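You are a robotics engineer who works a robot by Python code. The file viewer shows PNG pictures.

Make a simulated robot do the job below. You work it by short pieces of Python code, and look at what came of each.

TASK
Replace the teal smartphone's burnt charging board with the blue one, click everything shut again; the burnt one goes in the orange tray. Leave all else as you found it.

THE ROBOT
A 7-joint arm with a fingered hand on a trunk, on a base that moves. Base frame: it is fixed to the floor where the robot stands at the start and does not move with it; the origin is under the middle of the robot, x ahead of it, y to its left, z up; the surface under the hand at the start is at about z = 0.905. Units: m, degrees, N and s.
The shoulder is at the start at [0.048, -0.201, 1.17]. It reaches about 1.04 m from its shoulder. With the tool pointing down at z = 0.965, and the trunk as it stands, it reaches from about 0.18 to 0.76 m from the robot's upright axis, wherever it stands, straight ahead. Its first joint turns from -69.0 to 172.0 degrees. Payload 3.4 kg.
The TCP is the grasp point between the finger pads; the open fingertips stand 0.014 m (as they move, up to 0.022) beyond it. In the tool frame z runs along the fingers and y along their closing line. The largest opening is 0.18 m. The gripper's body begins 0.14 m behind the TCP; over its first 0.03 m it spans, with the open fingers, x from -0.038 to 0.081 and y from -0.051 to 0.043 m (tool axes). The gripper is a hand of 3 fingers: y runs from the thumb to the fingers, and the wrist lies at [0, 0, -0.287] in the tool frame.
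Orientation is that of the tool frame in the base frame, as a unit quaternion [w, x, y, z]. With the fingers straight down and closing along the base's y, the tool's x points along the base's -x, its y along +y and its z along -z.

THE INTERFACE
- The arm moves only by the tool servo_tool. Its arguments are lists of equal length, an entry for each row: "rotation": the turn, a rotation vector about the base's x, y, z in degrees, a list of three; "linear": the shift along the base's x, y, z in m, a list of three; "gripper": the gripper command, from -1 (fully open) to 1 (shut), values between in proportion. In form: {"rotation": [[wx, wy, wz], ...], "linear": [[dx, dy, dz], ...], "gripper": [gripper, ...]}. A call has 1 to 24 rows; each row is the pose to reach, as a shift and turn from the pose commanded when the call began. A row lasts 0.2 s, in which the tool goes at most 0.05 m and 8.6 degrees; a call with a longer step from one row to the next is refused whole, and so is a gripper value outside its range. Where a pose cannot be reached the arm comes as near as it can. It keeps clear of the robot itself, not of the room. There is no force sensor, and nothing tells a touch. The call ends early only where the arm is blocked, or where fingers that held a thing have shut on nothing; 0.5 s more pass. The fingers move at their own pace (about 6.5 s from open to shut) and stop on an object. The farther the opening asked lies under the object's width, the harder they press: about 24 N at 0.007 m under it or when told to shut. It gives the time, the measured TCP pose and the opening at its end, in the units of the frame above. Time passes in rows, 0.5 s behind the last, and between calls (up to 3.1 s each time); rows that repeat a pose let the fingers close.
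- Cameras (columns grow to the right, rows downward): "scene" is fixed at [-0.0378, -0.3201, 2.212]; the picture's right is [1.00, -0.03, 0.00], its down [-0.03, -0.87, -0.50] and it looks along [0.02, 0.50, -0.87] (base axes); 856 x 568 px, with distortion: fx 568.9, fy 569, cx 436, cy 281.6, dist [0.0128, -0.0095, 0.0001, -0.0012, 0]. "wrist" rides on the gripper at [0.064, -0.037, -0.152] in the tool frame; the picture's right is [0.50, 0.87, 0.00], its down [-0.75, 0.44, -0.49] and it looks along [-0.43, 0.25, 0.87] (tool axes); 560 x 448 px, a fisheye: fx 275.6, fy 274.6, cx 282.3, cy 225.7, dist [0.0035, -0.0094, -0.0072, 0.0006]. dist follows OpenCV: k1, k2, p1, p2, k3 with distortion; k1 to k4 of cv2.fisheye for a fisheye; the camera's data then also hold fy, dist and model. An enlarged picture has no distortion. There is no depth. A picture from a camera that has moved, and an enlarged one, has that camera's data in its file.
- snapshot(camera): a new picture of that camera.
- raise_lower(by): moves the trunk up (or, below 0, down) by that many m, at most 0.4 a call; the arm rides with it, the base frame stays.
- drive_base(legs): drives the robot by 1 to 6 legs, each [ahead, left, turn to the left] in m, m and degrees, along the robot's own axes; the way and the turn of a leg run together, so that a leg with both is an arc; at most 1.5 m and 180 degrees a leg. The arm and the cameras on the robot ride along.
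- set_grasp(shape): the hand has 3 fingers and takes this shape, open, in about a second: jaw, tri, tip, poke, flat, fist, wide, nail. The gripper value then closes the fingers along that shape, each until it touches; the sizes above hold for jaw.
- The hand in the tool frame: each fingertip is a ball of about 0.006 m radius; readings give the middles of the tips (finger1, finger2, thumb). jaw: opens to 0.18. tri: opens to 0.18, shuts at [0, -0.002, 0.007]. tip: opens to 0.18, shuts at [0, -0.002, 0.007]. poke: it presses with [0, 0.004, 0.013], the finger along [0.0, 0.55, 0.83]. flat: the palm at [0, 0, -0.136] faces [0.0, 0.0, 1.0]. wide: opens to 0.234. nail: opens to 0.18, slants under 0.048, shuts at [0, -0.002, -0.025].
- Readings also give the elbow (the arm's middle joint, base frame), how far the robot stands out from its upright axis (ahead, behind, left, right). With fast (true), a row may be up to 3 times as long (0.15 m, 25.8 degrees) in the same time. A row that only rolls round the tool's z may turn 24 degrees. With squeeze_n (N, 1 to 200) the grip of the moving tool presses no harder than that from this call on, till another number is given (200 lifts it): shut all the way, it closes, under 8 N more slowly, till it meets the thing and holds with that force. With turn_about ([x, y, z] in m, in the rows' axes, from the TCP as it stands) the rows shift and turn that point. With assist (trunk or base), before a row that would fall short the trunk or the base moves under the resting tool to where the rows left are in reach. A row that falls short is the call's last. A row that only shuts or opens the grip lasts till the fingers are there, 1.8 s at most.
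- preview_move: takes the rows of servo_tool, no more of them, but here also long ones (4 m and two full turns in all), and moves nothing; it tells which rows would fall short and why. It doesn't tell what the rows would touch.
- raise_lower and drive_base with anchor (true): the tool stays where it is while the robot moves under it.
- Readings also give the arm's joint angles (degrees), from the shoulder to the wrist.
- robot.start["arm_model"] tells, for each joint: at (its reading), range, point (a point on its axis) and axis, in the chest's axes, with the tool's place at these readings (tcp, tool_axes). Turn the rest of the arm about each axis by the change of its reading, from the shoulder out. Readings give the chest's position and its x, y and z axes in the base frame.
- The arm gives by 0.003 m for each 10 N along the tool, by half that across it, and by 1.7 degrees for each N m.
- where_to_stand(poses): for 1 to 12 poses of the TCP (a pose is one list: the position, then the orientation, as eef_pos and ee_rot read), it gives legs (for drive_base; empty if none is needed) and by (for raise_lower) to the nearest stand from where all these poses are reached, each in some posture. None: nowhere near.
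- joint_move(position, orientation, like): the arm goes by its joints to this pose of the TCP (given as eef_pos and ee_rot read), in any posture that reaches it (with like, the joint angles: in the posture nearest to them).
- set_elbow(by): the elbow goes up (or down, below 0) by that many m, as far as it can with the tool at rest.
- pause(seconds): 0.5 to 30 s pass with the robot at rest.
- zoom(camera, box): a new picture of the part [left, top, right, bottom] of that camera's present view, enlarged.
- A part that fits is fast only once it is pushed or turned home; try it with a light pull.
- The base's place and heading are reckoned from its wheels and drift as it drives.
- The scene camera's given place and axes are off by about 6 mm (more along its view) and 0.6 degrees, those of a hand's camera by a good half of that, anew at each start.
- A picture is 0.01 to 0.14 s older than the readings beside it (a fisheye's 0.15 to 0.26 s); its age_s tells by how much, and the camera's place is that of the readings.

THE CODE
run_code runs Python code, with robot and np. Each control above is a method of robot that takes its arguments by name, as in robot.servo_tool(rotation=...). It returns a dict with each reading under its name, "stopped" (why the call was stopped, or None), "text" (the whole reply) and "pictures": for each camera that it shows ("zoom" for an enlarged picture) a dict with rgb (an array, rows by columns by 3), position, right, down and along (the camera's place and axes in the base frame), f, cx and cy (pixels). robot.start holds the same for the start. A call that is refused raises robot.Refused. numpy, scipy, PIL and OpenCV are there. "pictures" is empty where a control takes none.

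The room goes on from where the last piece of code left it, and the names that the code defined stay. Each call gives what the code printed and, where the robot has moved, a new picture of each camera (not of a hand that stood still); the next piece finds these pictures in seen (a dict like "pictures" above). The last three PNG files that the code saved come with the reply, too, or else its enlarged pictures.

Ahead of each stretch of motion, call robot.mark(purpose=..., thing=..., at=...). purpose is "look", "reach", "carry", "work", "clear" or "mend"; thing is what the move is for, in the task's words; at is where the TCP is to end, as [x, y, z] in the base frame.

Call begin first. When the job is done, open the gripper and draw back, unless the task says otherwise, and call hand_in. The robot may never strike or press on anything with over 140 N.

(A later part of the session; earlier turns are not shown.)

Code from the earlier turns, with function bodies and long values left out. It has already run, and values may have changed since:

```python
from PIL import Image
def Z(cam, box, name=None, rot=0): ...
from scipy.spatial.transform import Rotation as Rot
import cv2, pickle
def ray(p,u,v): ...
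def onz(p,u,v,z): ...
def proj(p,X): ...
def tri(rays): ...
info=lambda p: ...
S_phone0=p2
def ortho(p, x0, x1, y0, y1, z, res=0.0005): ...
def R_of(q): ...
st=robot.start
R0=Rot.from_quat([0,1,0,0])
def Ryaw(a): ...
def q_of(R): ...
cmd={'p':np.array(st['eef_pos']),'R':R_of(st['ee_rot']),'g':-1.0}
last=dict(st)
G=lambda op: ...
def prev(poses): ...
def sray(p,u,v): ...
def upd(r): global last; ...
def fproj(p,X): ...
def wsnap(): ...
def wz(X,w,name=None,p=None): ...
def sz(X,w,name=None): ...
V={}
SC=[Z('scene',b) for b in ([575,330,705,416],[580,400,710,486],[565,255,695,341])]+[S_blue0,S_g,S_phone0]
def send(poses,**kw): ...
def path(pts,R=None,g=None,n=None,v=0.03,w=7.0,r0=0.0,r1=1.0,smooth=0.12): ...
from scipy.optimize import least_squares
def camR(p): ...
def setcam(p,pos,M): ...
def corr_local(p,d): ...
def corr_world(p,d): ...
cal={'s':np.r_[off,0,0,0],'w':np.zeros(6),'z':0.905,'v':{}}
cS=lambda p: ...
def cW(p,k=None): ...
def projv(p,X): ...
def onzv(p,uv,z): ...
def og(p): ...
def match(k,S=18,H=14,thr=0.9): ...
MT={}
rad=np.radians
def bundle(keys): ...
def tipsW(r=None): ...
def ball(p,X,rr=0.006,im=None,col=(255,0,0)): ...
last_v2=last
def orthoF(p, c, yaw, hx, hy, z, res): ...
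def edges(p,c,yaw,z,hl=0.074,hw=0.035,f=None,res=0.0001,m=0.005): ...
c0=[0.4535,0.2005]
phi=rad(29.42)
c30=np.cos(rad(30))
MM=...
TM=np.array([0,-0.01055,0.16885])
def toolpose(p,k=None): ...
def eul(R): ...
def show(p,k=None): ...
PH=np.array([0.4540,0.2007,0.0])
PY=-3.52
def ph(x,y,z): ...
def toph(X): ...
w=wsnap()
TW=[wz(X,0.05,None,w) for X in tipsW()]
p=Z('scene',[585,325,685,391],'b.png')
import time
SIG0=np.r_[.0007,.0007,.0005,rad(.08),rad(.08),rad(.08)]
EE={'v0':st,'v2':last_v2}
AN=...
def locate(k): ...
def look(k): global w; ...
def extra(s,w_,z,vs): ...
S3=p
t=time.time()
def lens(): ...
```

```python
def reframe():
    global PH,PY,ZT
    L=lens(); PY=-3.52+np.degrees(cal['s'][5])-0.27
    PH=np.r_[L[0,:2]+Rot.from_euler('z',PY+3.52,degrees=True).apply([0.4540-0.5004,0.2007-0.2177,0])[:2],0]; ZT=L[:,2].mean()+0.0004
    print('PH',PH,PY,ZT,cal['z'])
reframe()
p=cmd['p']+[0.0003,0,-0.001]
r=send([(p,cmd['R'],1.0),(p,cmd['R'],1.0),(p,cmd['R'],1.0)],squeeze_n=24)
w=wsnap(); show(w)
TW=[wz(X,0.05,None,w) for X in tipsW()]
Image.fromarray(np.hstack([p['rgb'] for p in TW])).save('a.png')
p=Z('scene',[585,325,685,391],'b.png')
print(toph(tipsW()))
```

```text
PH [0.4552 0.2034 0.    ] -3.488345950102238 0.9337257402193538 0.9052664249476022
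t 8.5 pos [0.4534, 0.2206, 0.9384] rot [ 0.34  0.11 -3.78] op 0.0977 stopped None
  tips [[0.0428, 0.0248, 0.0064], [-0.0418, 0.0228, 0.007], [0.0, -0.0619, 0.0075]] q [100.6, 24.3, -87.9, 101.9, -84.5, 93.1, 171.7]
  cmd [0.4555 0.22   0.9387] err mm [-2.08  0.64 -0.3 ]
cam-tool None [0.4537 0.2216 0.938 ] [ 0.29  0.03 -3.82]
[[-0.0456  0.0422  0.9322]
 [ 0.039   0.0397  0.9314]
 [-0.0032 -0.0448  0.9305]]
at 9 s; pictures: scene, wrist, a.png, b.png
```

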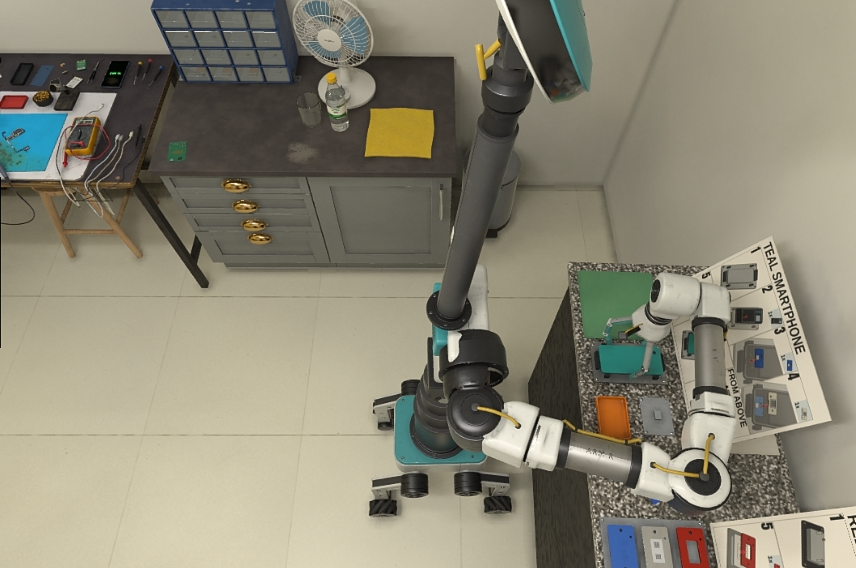

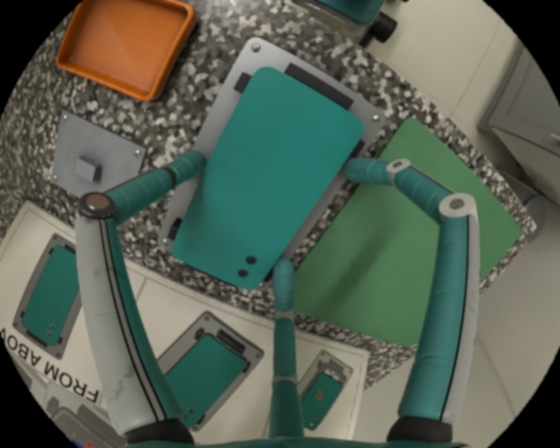

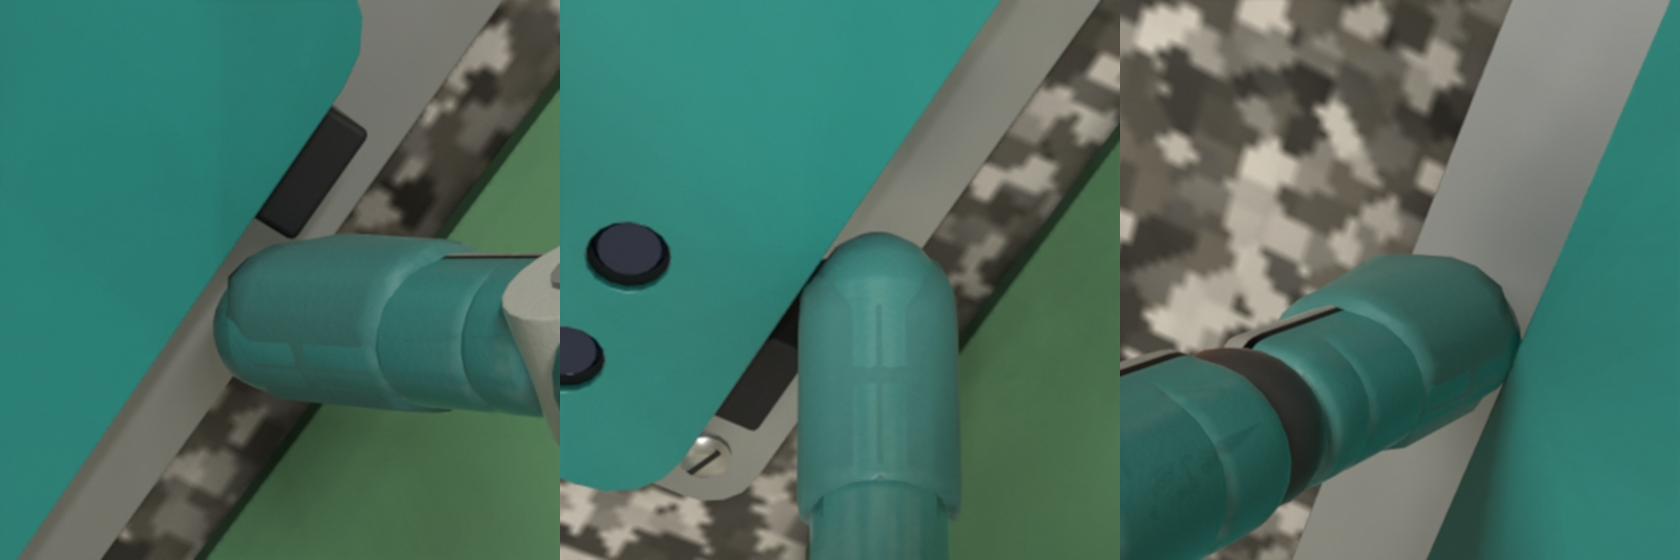

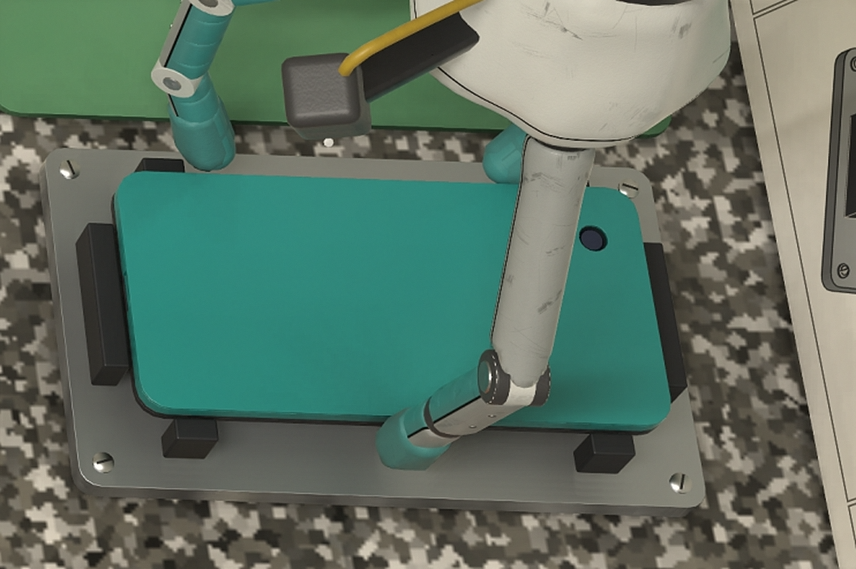

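```python
P,R=look('v4')
TW=[wz(X,0.04,None,w) for X in tipsW()]
Image.fromarray(np.hstack([p['rgb'] for p in TW])).save('a.png')
p=Z('scene',[585,325,685,391],'b.png')
CV4=[wz(ph(0.045,0,ZT),0.12,None,w),wz(ph(-0.045,0,ZT),0.12,None,w)]
for q in CV4: print(edges(cW(q,'v4'),PH,PY,ZT))
r=robot.preview_move(rotation=[[0,0,0]],linear=[[0,0,0]],gripper=[1]); print(r)
```

```text
v4 n 397 true tool [0.4543 0.2217 0.9389] [ 0.25  0.   -3.84] in phone [ -1.9889  18.2383 938.8565] vs cmd mm [-1.14  1.72  0.16] [ 0.25  0.   -0.39]
{'L': array([ nan,  nan, 35.4, 35.5,  nan]), 'R': array([  nan,   nan,   nan, -35.7, -36.4]), 'T': array([73.5, 73.5, 73.3]), 'B': array([nan, nan, nan])}
{'L': array([35.3, 35.3, 35.3,  nan,  nan]), 'R': array([-35.9, -36. ,   nan, -35.7, -36.6]), 'T': array([nan, nan, nan]), 'B': array([-74.5, -74.5, -74. ])}
{'stopped': None, 'text': 'every row is in reach\nfingertips at the last pose, as now bent (base frame): [[0.415, 0.247, 0.932], [0.496, 0.241, 0.932], [0.451, 0.159, 0.932]]', 'every row is in reach': '', 'fingertips at the last pose, as now bent (base frame)': [[0.415, 0.247, 0.932], [0.496, 0.241, 0.932], [0.451, 0.159, 0.932]], 'pictures': {}}
at 9 s; pictures: scene, wrist, a.png, b.png
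```

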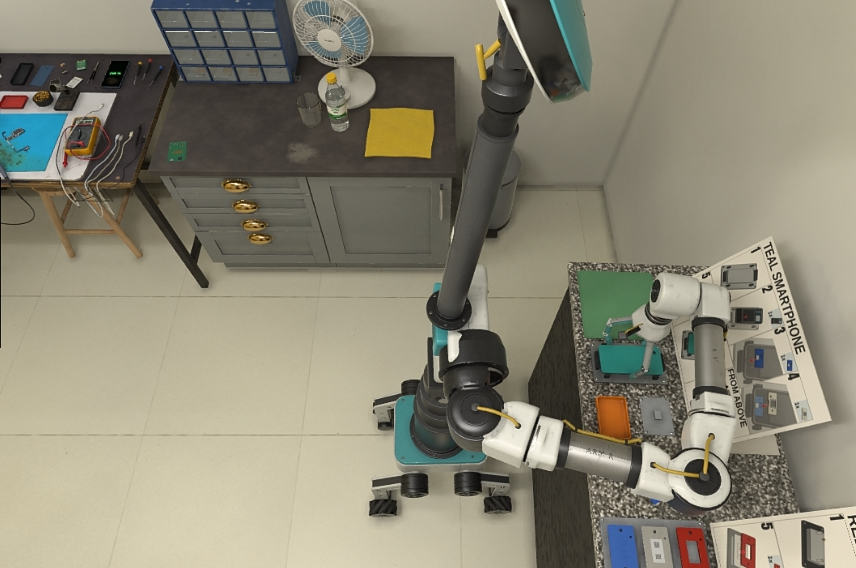

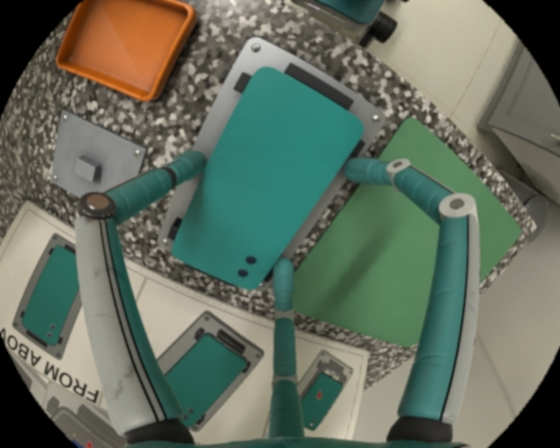

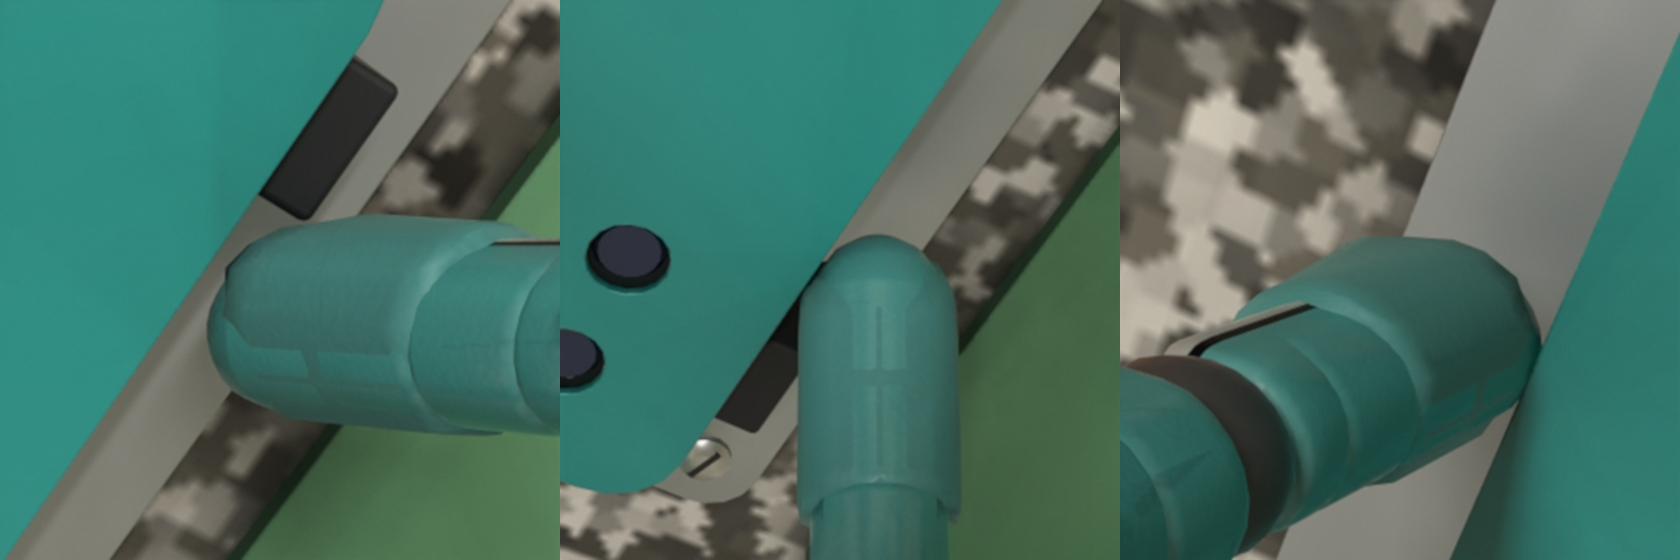

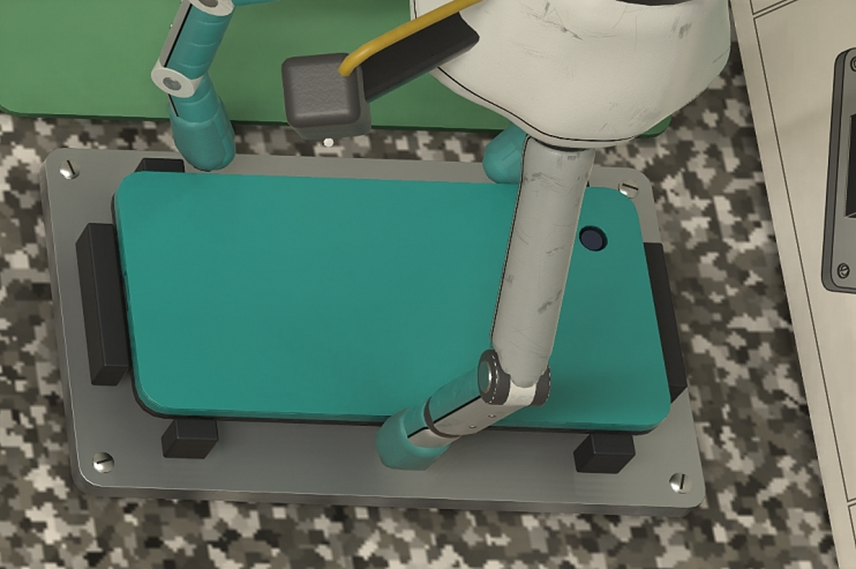

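```python
r=send([(cmd['p'],cmd['R'],1.0)]*2)
w=wsnap()
TW=[wz(X,0.04,None,w) for X in tipsW()]
Image.fromarray(np.hstack([p['rgb'] for p in TW])).save('a.png')
p=Z('scene',[585,325,685,391],'b.png')
P,R=look('v5'); print(toph(P+R.apply(last['fingertips'])))
```

```text
t 9.6 pos [0.4533, 0.2206, 0.9386] rot [ 0.34  0.11 -3.78] op 0.0843 stopped None
  tips [[0.036, 0.0218, 0.0041], [-0.0251, 0.0139, -0.0243], [0.0, -0.0619, 0.0075]] q [100.6, 24.4, -87.8, 101.9, -84.5, 93.1, 171.7]
  cmd [0.4555 0.22   0.9387] err mm [-2.18  0.64 -0.1 ]
v5 n 402 true tool [0.4543 0.2218 0.939 ] [ 0.25  0.01 -3.85] in phone [ -2.      18.3068 938.955 ] vs cmd mm [-1.15  1.79  0.25] [ 0.25  0.01 -0.4 ]
[[-0.0379  0.0404  0.935 ]
 [ 0.0232  0.0319  0.9633]
 [-0.0024 -0.0436  0.9312]]
at 10 s; pictures: scene, wrist, a.png, b.png
```

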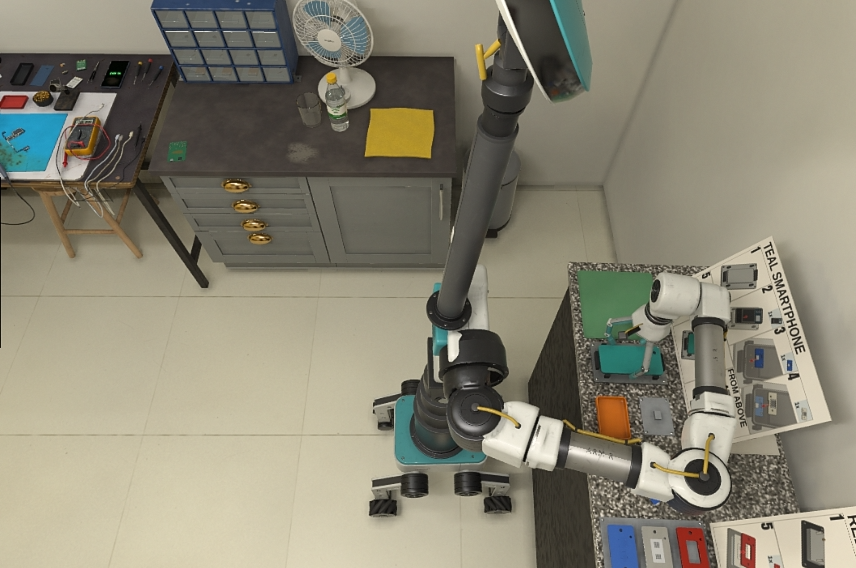

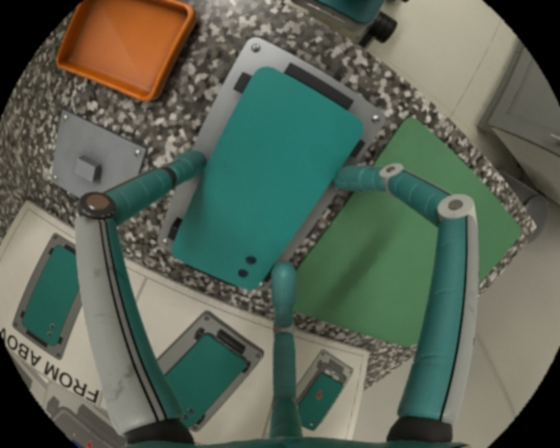

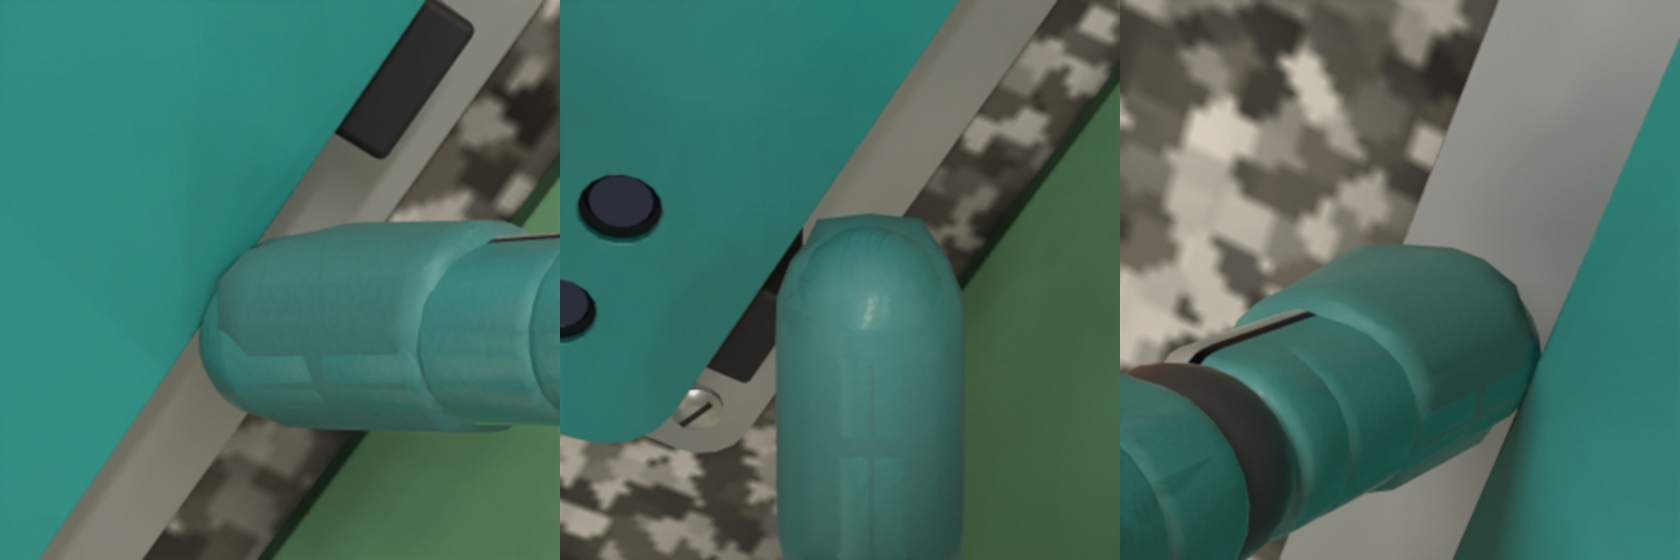

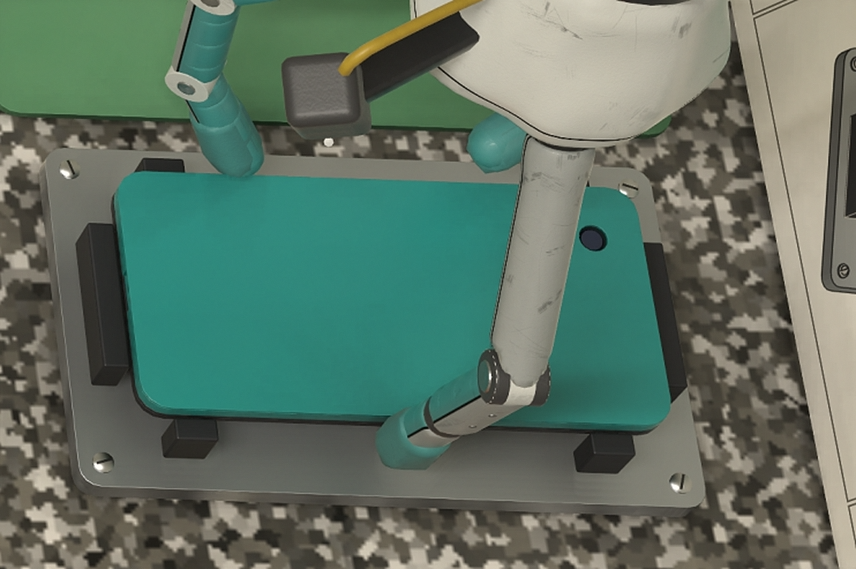

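```python
F2a=Z('wrist',[235,250,335,350]); F2b=Z('wrist',[235,345,335,445])
Image.fromarray(np.hstack([F2a['rgb'],F2b['rgb']])).save('b.png')
TW5=TW; TS5=[sz(X,0.05) for X in tipsW()]; last5=last
def toolray(p,u,v,w_):
    q=setcam(p,-MM@TM,MM); return ray(corr_local(q,w_),u,v)
def lat(p,u,v,z,w_):
    o,d=toolray(p,u,v,w_); X=o+d*(z-o[2])/d[2]; return X@MM[:,0]
print(lat(TW5[1],310.5,310,-0.02,cal['w']))
def overlay(TW,TS,k,tips,name='a.png'):
    P,R=toolpose(V[k][0],k); T=P+R.apply(tips)
    Image.fromarray(np.vstack([np.hstack([ball(cW(p,k),X) for p,X in zip(TW,T)]),np.hstack([ball(cS(p),X)[:560,150:710] for p,X in zip(TS,T)])])).save(name)
overlay(TW5,TS5,'v5',last['fingertips'])
```

```text
0.0009382697011260026
at 10 s; pictures: b.png, a.png
```

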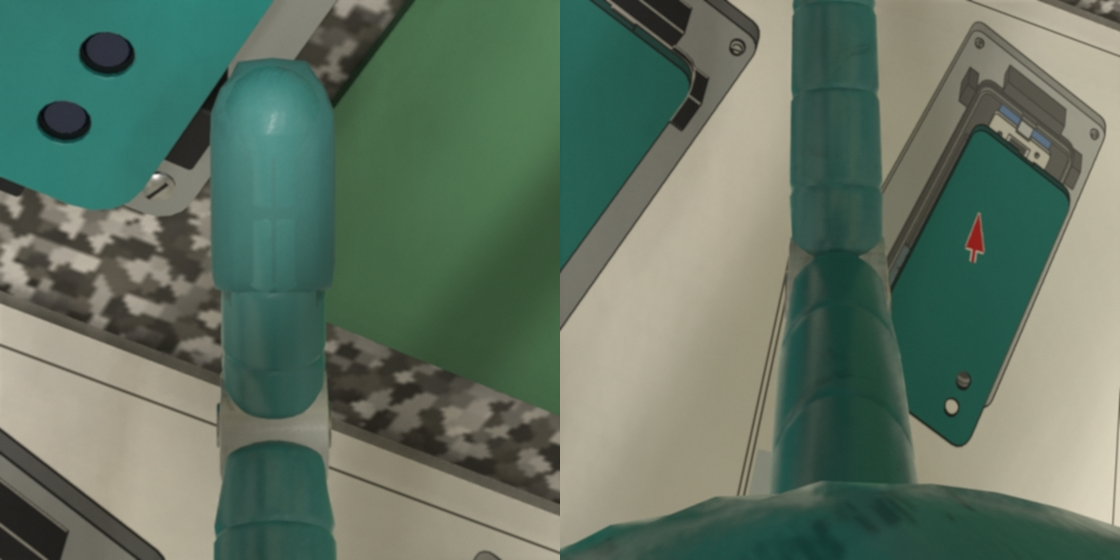

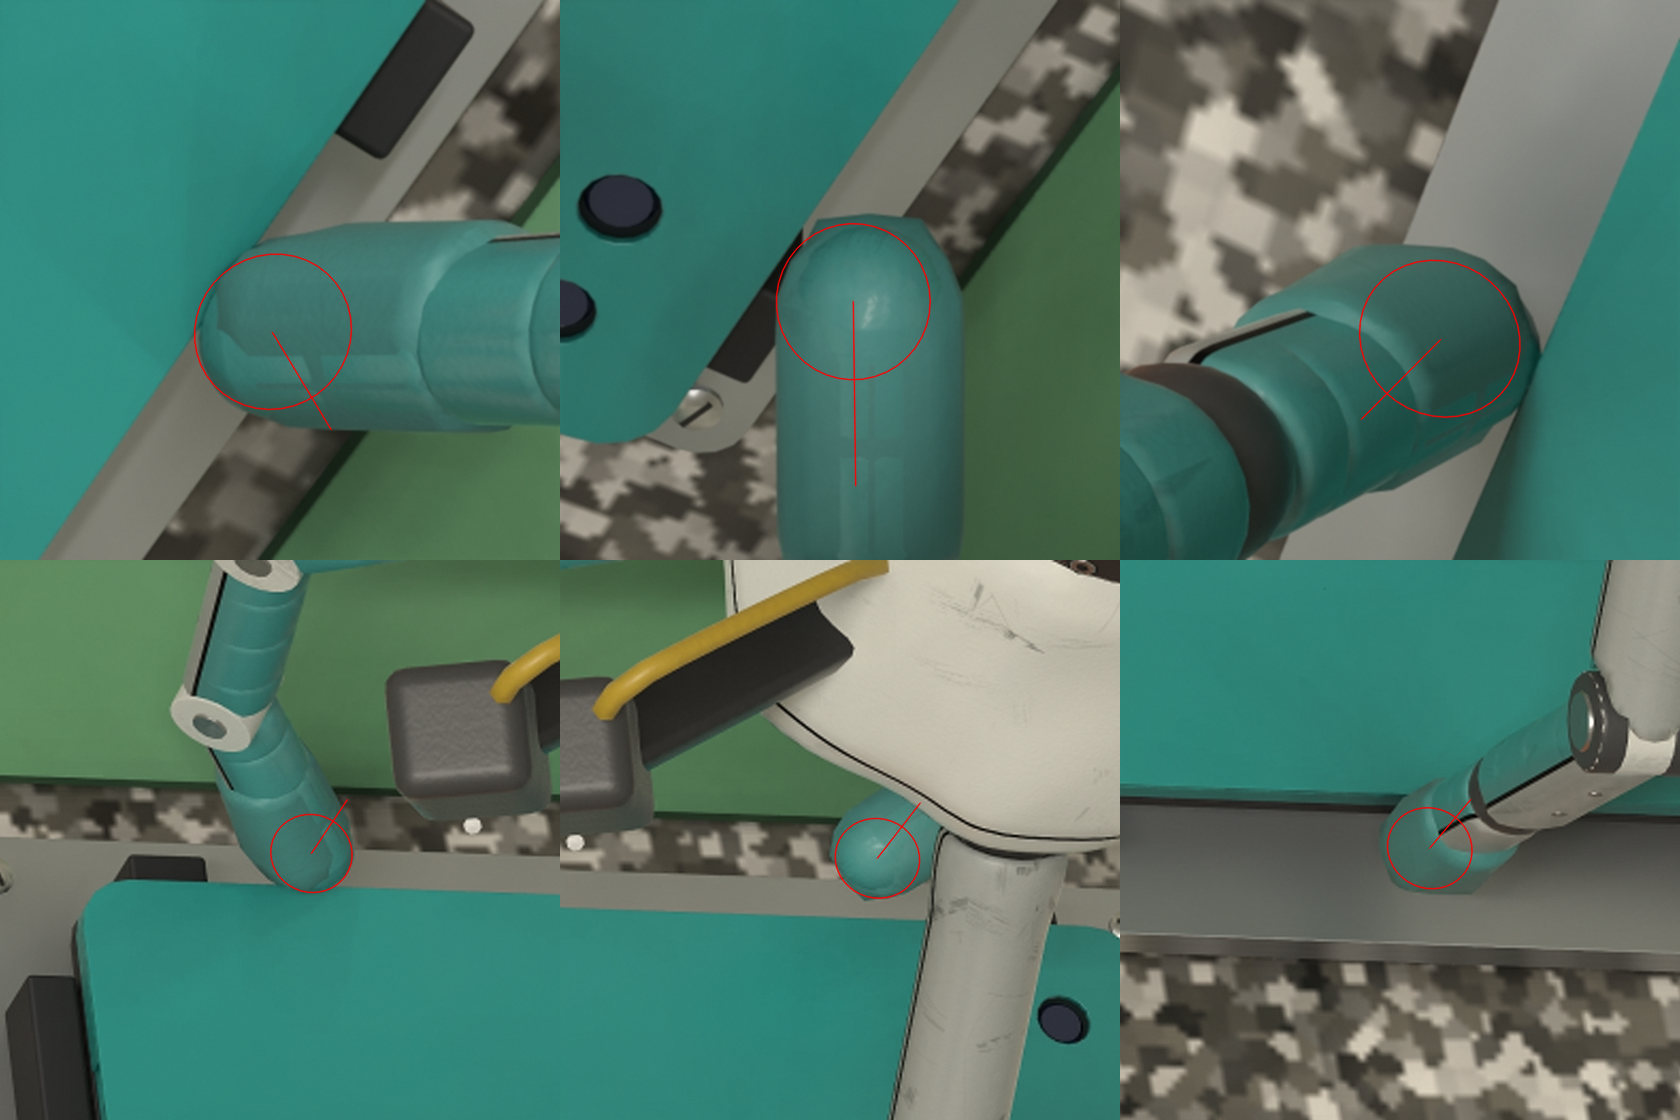

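```python
uvc=proj(cW(V['v5'][0],'v5'),ph(0,0,ZT)); HT=ZT-cal['z']
def extra(s,w_,z,vs):
    o=[]
    for k in vs:
        if k in EE and k!='v0':
            q=corr_world(V[k][0],vs[k]); o+=list((q['position']+camR(q)@TM-EE[k]['eef_pos'])/0.0007)
    o+=[lat(TW5[1],310.5,310,-0.02,w_)/0.0002,lat(F2a,273.5,430,-0.045,w_)/0.0002,lat(F2b,285.5,480,-0.125,w_)/0.0002]
    c=corr_world(corr_local(V['v5'][0],w_),vs['v5']); X=onz(c,*uvc,z+HT); q=corr_world(V['v5'][0],vs['v5'])
    o.append((Rot.from_euler('z',3.5,degrees=True).apply(q['position']+camR(q)@TM-X)[1]-0.0202)/0.0004)
    return o
MT['v3']=match('v3',S=5)
bundle(['v0','v1','v2','v3','v5']); reframe()
P,R=toolpose(V['v5'][0],'v5'); print(toph(P),P-cmd['p'],toph(P+R.apply(last['fingertips'])))
print(np.round(extra(cal['s'],cal['w'],cal['z'],{k:cal['v'][k] for k in ['v2','v3','v5']}),1))
overlay(TW5,TS5,'v5',last['fingertips'])
```

```text
scene [-0.88  2.87 -3.72  0.29 -0.43  0.29] [2.58 2.41 4.43 0.01 0.01 0.19]
wrist [-1.8  -3.4  -3.01 -0.08  0.32  0.12] [0.39 1.18 1.58 0.04 0.1  0.16]
z 0.90600697929834 0.0017444635573638596
v0 [-0.68  0.91 -0.6   0.05 -0.08  0.04] 810 med res mm 0.11793241638936565
v1 [-0.15 -4.   -0.82  0.03  0.02 -0.02] 615 med res mm 0.05657438437138992
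v2 [-0.85  1.16 -0.81 -0.02  0.05  0.03] 371 med res mm 0.06753016241628959
v3 [ 0.8  -1.09  1.54  0.05  0.03 -0.  ] 411 med res mm 0.07284048034311968
v5 [ 0.33 -0.01  0.62 -0.02 -0.02 -0.01] 402 med res mm 0.090427253244127
PH [0.4533 0.2014 0.    ] -3.4986187314485084 0.934492651347659 0.90600697929834
[-0.0004  0.0201  0.9388] [-0.0014  0.0016  0.0001] [[-0.0363  0.0422  0.9348]
 [ 0.0248  0.0338  0.9632]
 [-0.0008 -0.0417  0.931 ]]
[-0.6 -0.1 -1.2 -0.8 -0.7  0.9  1.1  1.3  0.3  0.7  0.1 -0.8 -0.1]
at 10 s; pictures: a.png
```

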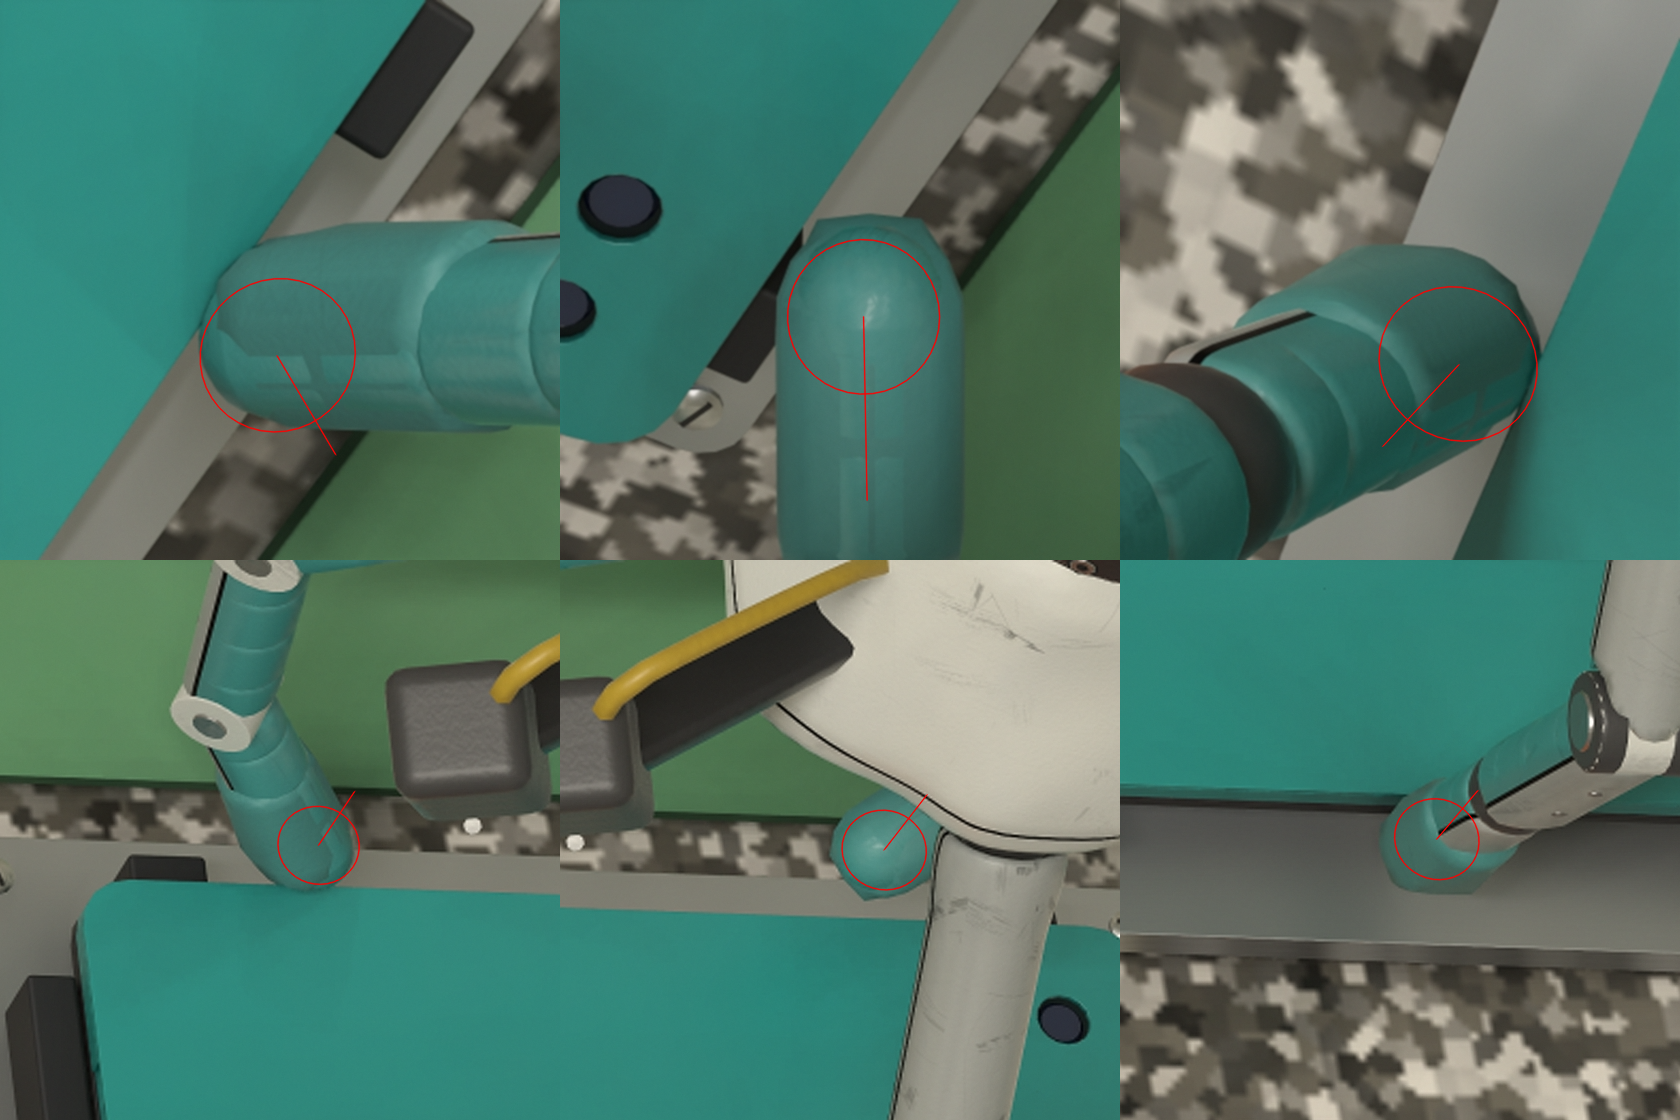

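```python
extra0=extra
TIPOBS=[('v5',last5['fingertips'][0],'w',TW5[0],(280,338)),('v5',last5['fingertips'][2],'w',TW5[2],(339,345)),('v5',last5['fingertips'][1],'w',TW5[1],(310,307)),
        ('v5',last5['fingertips'][0],'s',TS5[0],(460,290)),('v5',last5['fingertips'][1],'s',TS5[1],(465,295))]
def extra(s,w_,z,vs):
    o=extra0(s,w_,z,vs)
    for k,tp,c,p,uv in TIPOBS:
        q=corr_world(V[k][0],vs[k]); M=camR(q); X=q['position']+M@TM+M@MM.T@np.array(tp)
        cc=corr_world(corr_local(p,w_),vs[k]) if c=='w' else corr_world(p,s)
        o+=list((proj(cc,X)-uv)/cc['f']*((X-cc['position'])@cc['along'])/0.0006)
    return o
bundle(['v0','v1','v2','v3','v5']); reframe()
P,R=toolpose(V['v5'][0],'v5'); print(toph(P),P-cmd['p'],toph(P+R.apply(last['fingertips'])))
print(np.round(extra(cal['s'],cal['w'],cal['z'],{k:cal['v'][k] for k in ['v2','v3','v5']}),1))
overlay(TW5,TS5,'v5',last['fingertips'])
```

```text
scene [ 0.8   2.97 -3.58  0.29 -0.43  0.35] [2.13 2.16 3.65 0.01 0.01 0.16]
wrist [-1.97 -2.18 -2.97 -0.08  0.35  0.07] [0.32 0.29 0.82 0.04 0.08 0.14]
z 0.9066611388336007 0.0009485129393451028
v0 [-0.34  1.02 -0.63  0.05 -0.08  0.04] 810 med res mm 0.11796154918403945
v1 [-0.01 -3.97 -0.84  0.03  0.02 -0.02] 615 med res mm 0.05645552200820317
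v2 [-0.86  1.17 -0.81 -0.01  0.05  0.03] 371 med res mm 0.0675464394053223
v3 [ 0.79 -1.1   1.55  0.05  0.03 -0.  ] 411 med res mm 0.0728610701600898
v5 [ 0.32 -0.02  0.63 -0.02 -0.02 -0.02] 402 med res mm 0.0908114694368254
PH [0.4542 0.2018 0.    ] -3.443294665042265 0.9351361294166618 0.9066611388336007
[-0.0014  0.0197  0.9388] [-0.0014  0.0016  0.0001] [[-0.0372  0.0418  0.9348]
 [ 0.0238  0.0333  0.9632]
 [-0.0018 -0.0421  0.931 ]]
[-0.6 -0.1 -1.2 -0.8 -0.7  0.9  1.1  1.3  0.3  0.4 -0.1 -1.  -1.2 -0.2  0.3  0.1  0.4 -0.8 -0.9  0.3 -0.4  0.4 -0.3]
at 10 s; pictures: a.png
```

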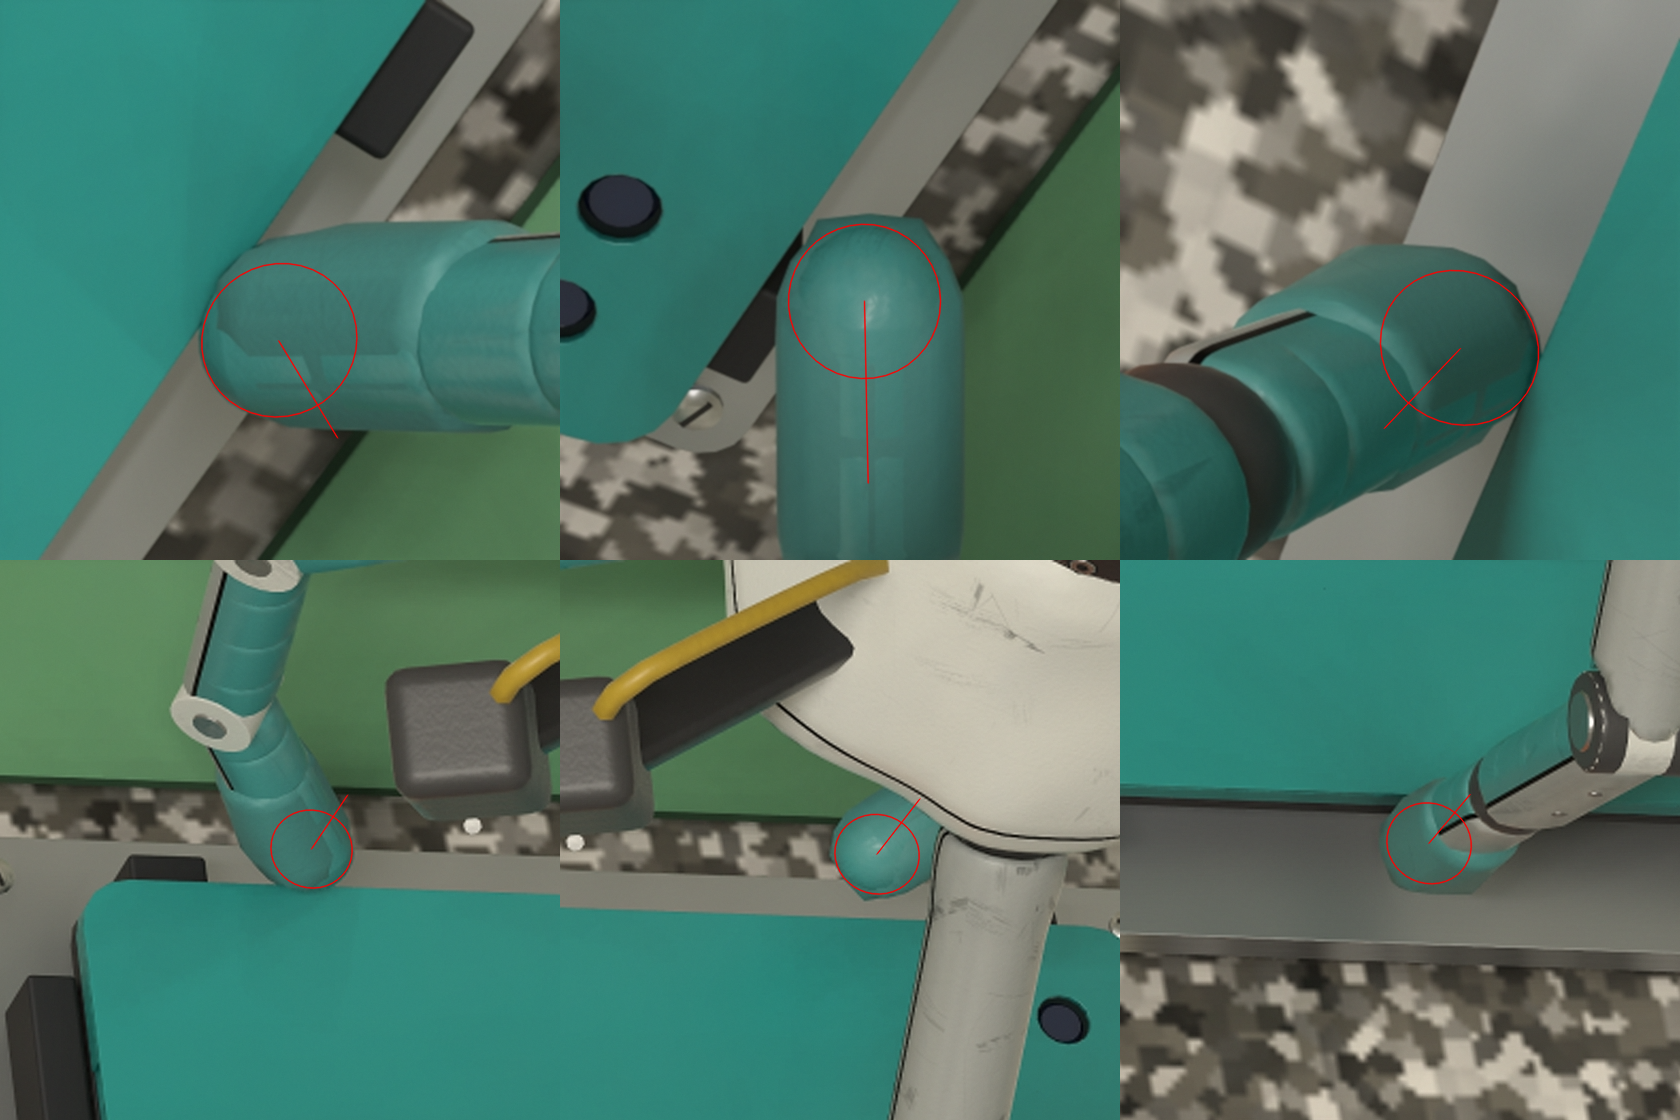

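```python
cmd['p']=P.copy(); cmd['R']=R
tg=ph(0,0.0165,0.9407); Rg=Ryaw(PY)
robot.mark(purpose='mend',thing="teal smartphone's back cover",at=tg.tolist())
rows=[(cmd['p'],cmd['R'],G(0.113))]+path([tg],Rg,G(0.113),n=4)+[(tg,Rg,G(0.113))]
r=send(rows)
P,R=look('v6'); print(toph(P+R.apply(last['fingertips'])))
```

```text
t 11.3 pos [0.4549, 0.2164, 0.9409] rot [-0.23  0.11 -3.32] op 0.1127 stopped None
  tips [[0.0546, 0.0322, 0.0064], [-0.0547, 0.0302, 0.0066], [0.0002, -0.0625, 0.0067]] q [100.8, 24.5, -87.9, 101.8, -84.3, 93.6, 170.8]
  cmd [0.4552 0.2182 0.9407] err mm [-0.34 -1.84  0.2 ]
v6 n 421 true tool [0.4551 0.2182 0.9403] [-0.15  0.1  -3.33] in phone [ -0.1081  16.4183 940.3324] vs cmd mm [-0.11 -0.08 -0.37] [-0.15  0.1   0.11]
[[-0.0548  0.0485  0.9339]
 [ 0.0545  0.0467  0.9336]
 [-0.0002 -0.0461  0.9338]]
at 11 s; pictures: scene, wrist, 126_zoom.png, 127_zoom.png, 128_zoom.png
```

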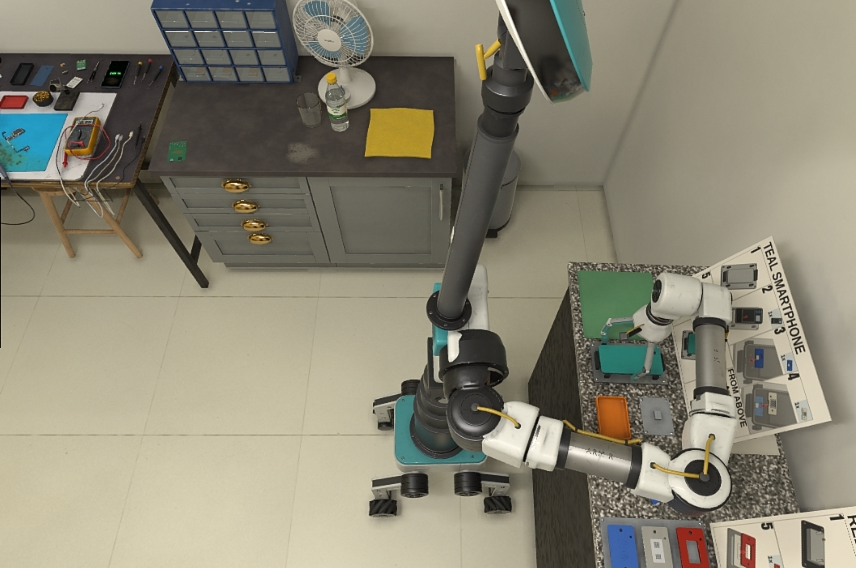

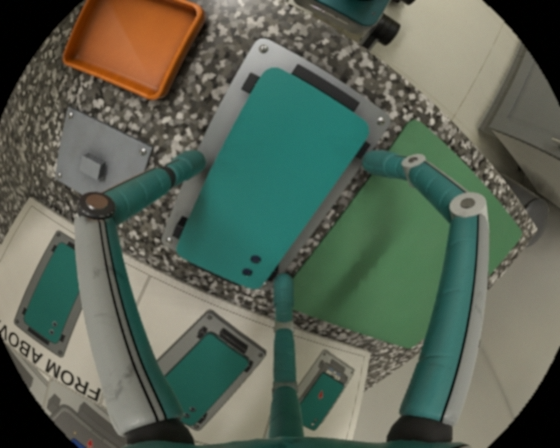

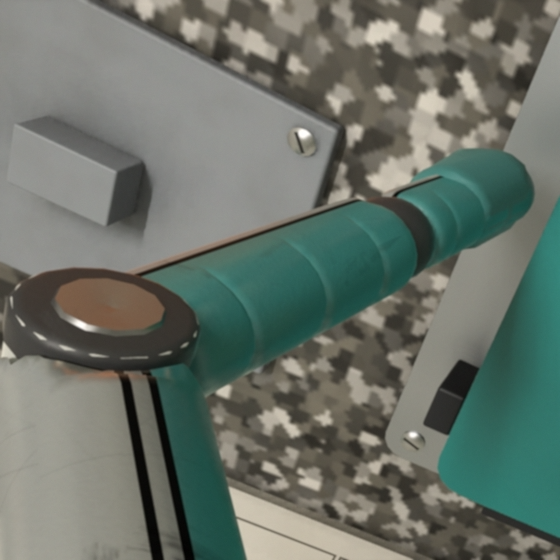

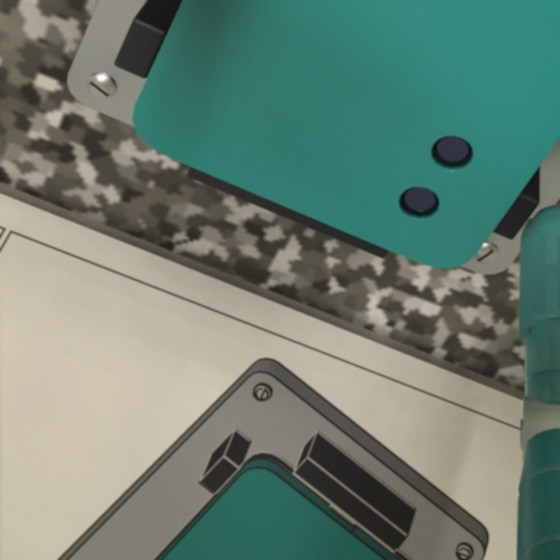

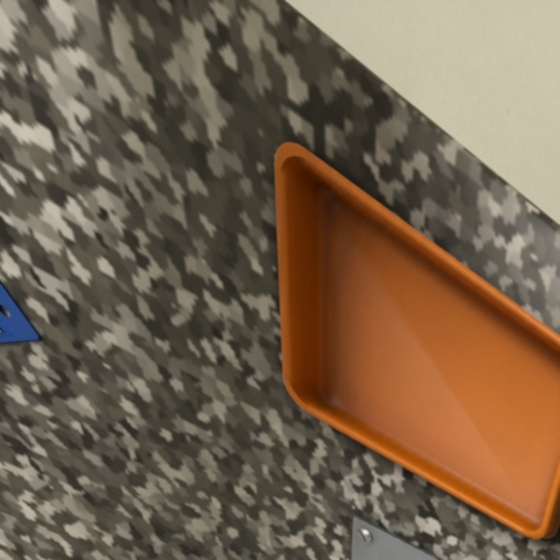

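```python
robot.mark(purpose='reach',thing="teal smartphone's back cover",at=cmd['p'].tolist())
r=send([(cmd['p'],cmd['R'],G(0.076))]*2)
def grip_pics(wd=0.04):
    global w,TW
    w=wsnap(); TW=[wz(X,wd,None,w) for X in tipsW()]
    Image.fromarray(np.hstack([p['rgb'] for p in TW])).save('a.png')
grip_pics()
p=Z('scene',[585,325,685,391],'b.png')
P,R=look('v7'); print(toph(P+R.apply(last['fingertips'])))
CV7=[wz(ph(0.045,0,ZT),0.12,None,w),wz(ph(-0.045,0,ZT),0.12,None,w)]
```

```text
t 12.9 pos [0.4556, 0.2187, 0.9428] rot [-0.34  0.   -3.44] op 0.0778 stopped None
  tips [[0.0225, 0.0222, 0.0056], [-0.0225, 0.0211, 0.0048], [0.0001, -0.0479, 0.0055]] q [101.1, 24.2, -87.8, 101.4, -84.1, 94.0, 170.9]
  cmd [0.4552 0.2182 0.9407] err mm [0.36 0.46 2.1 ]
v7 n 425 true tool [0.4551 0.2186 0.9433] [-0.41  0.06 -3.4 ] in phone [ -0.1698  16.8653 943.2881] vs cmd mm [-0.15  0.37  2.59] [-0.41  0.06  0.04]
[[-0.0227  0.039   0.9375]
 [ 0.0223  0.0379  0.9383]
 [-0.0002 -0.0311  0.9381]]
at 13 s; pictures: scene, wrist, a.png, b.png
```

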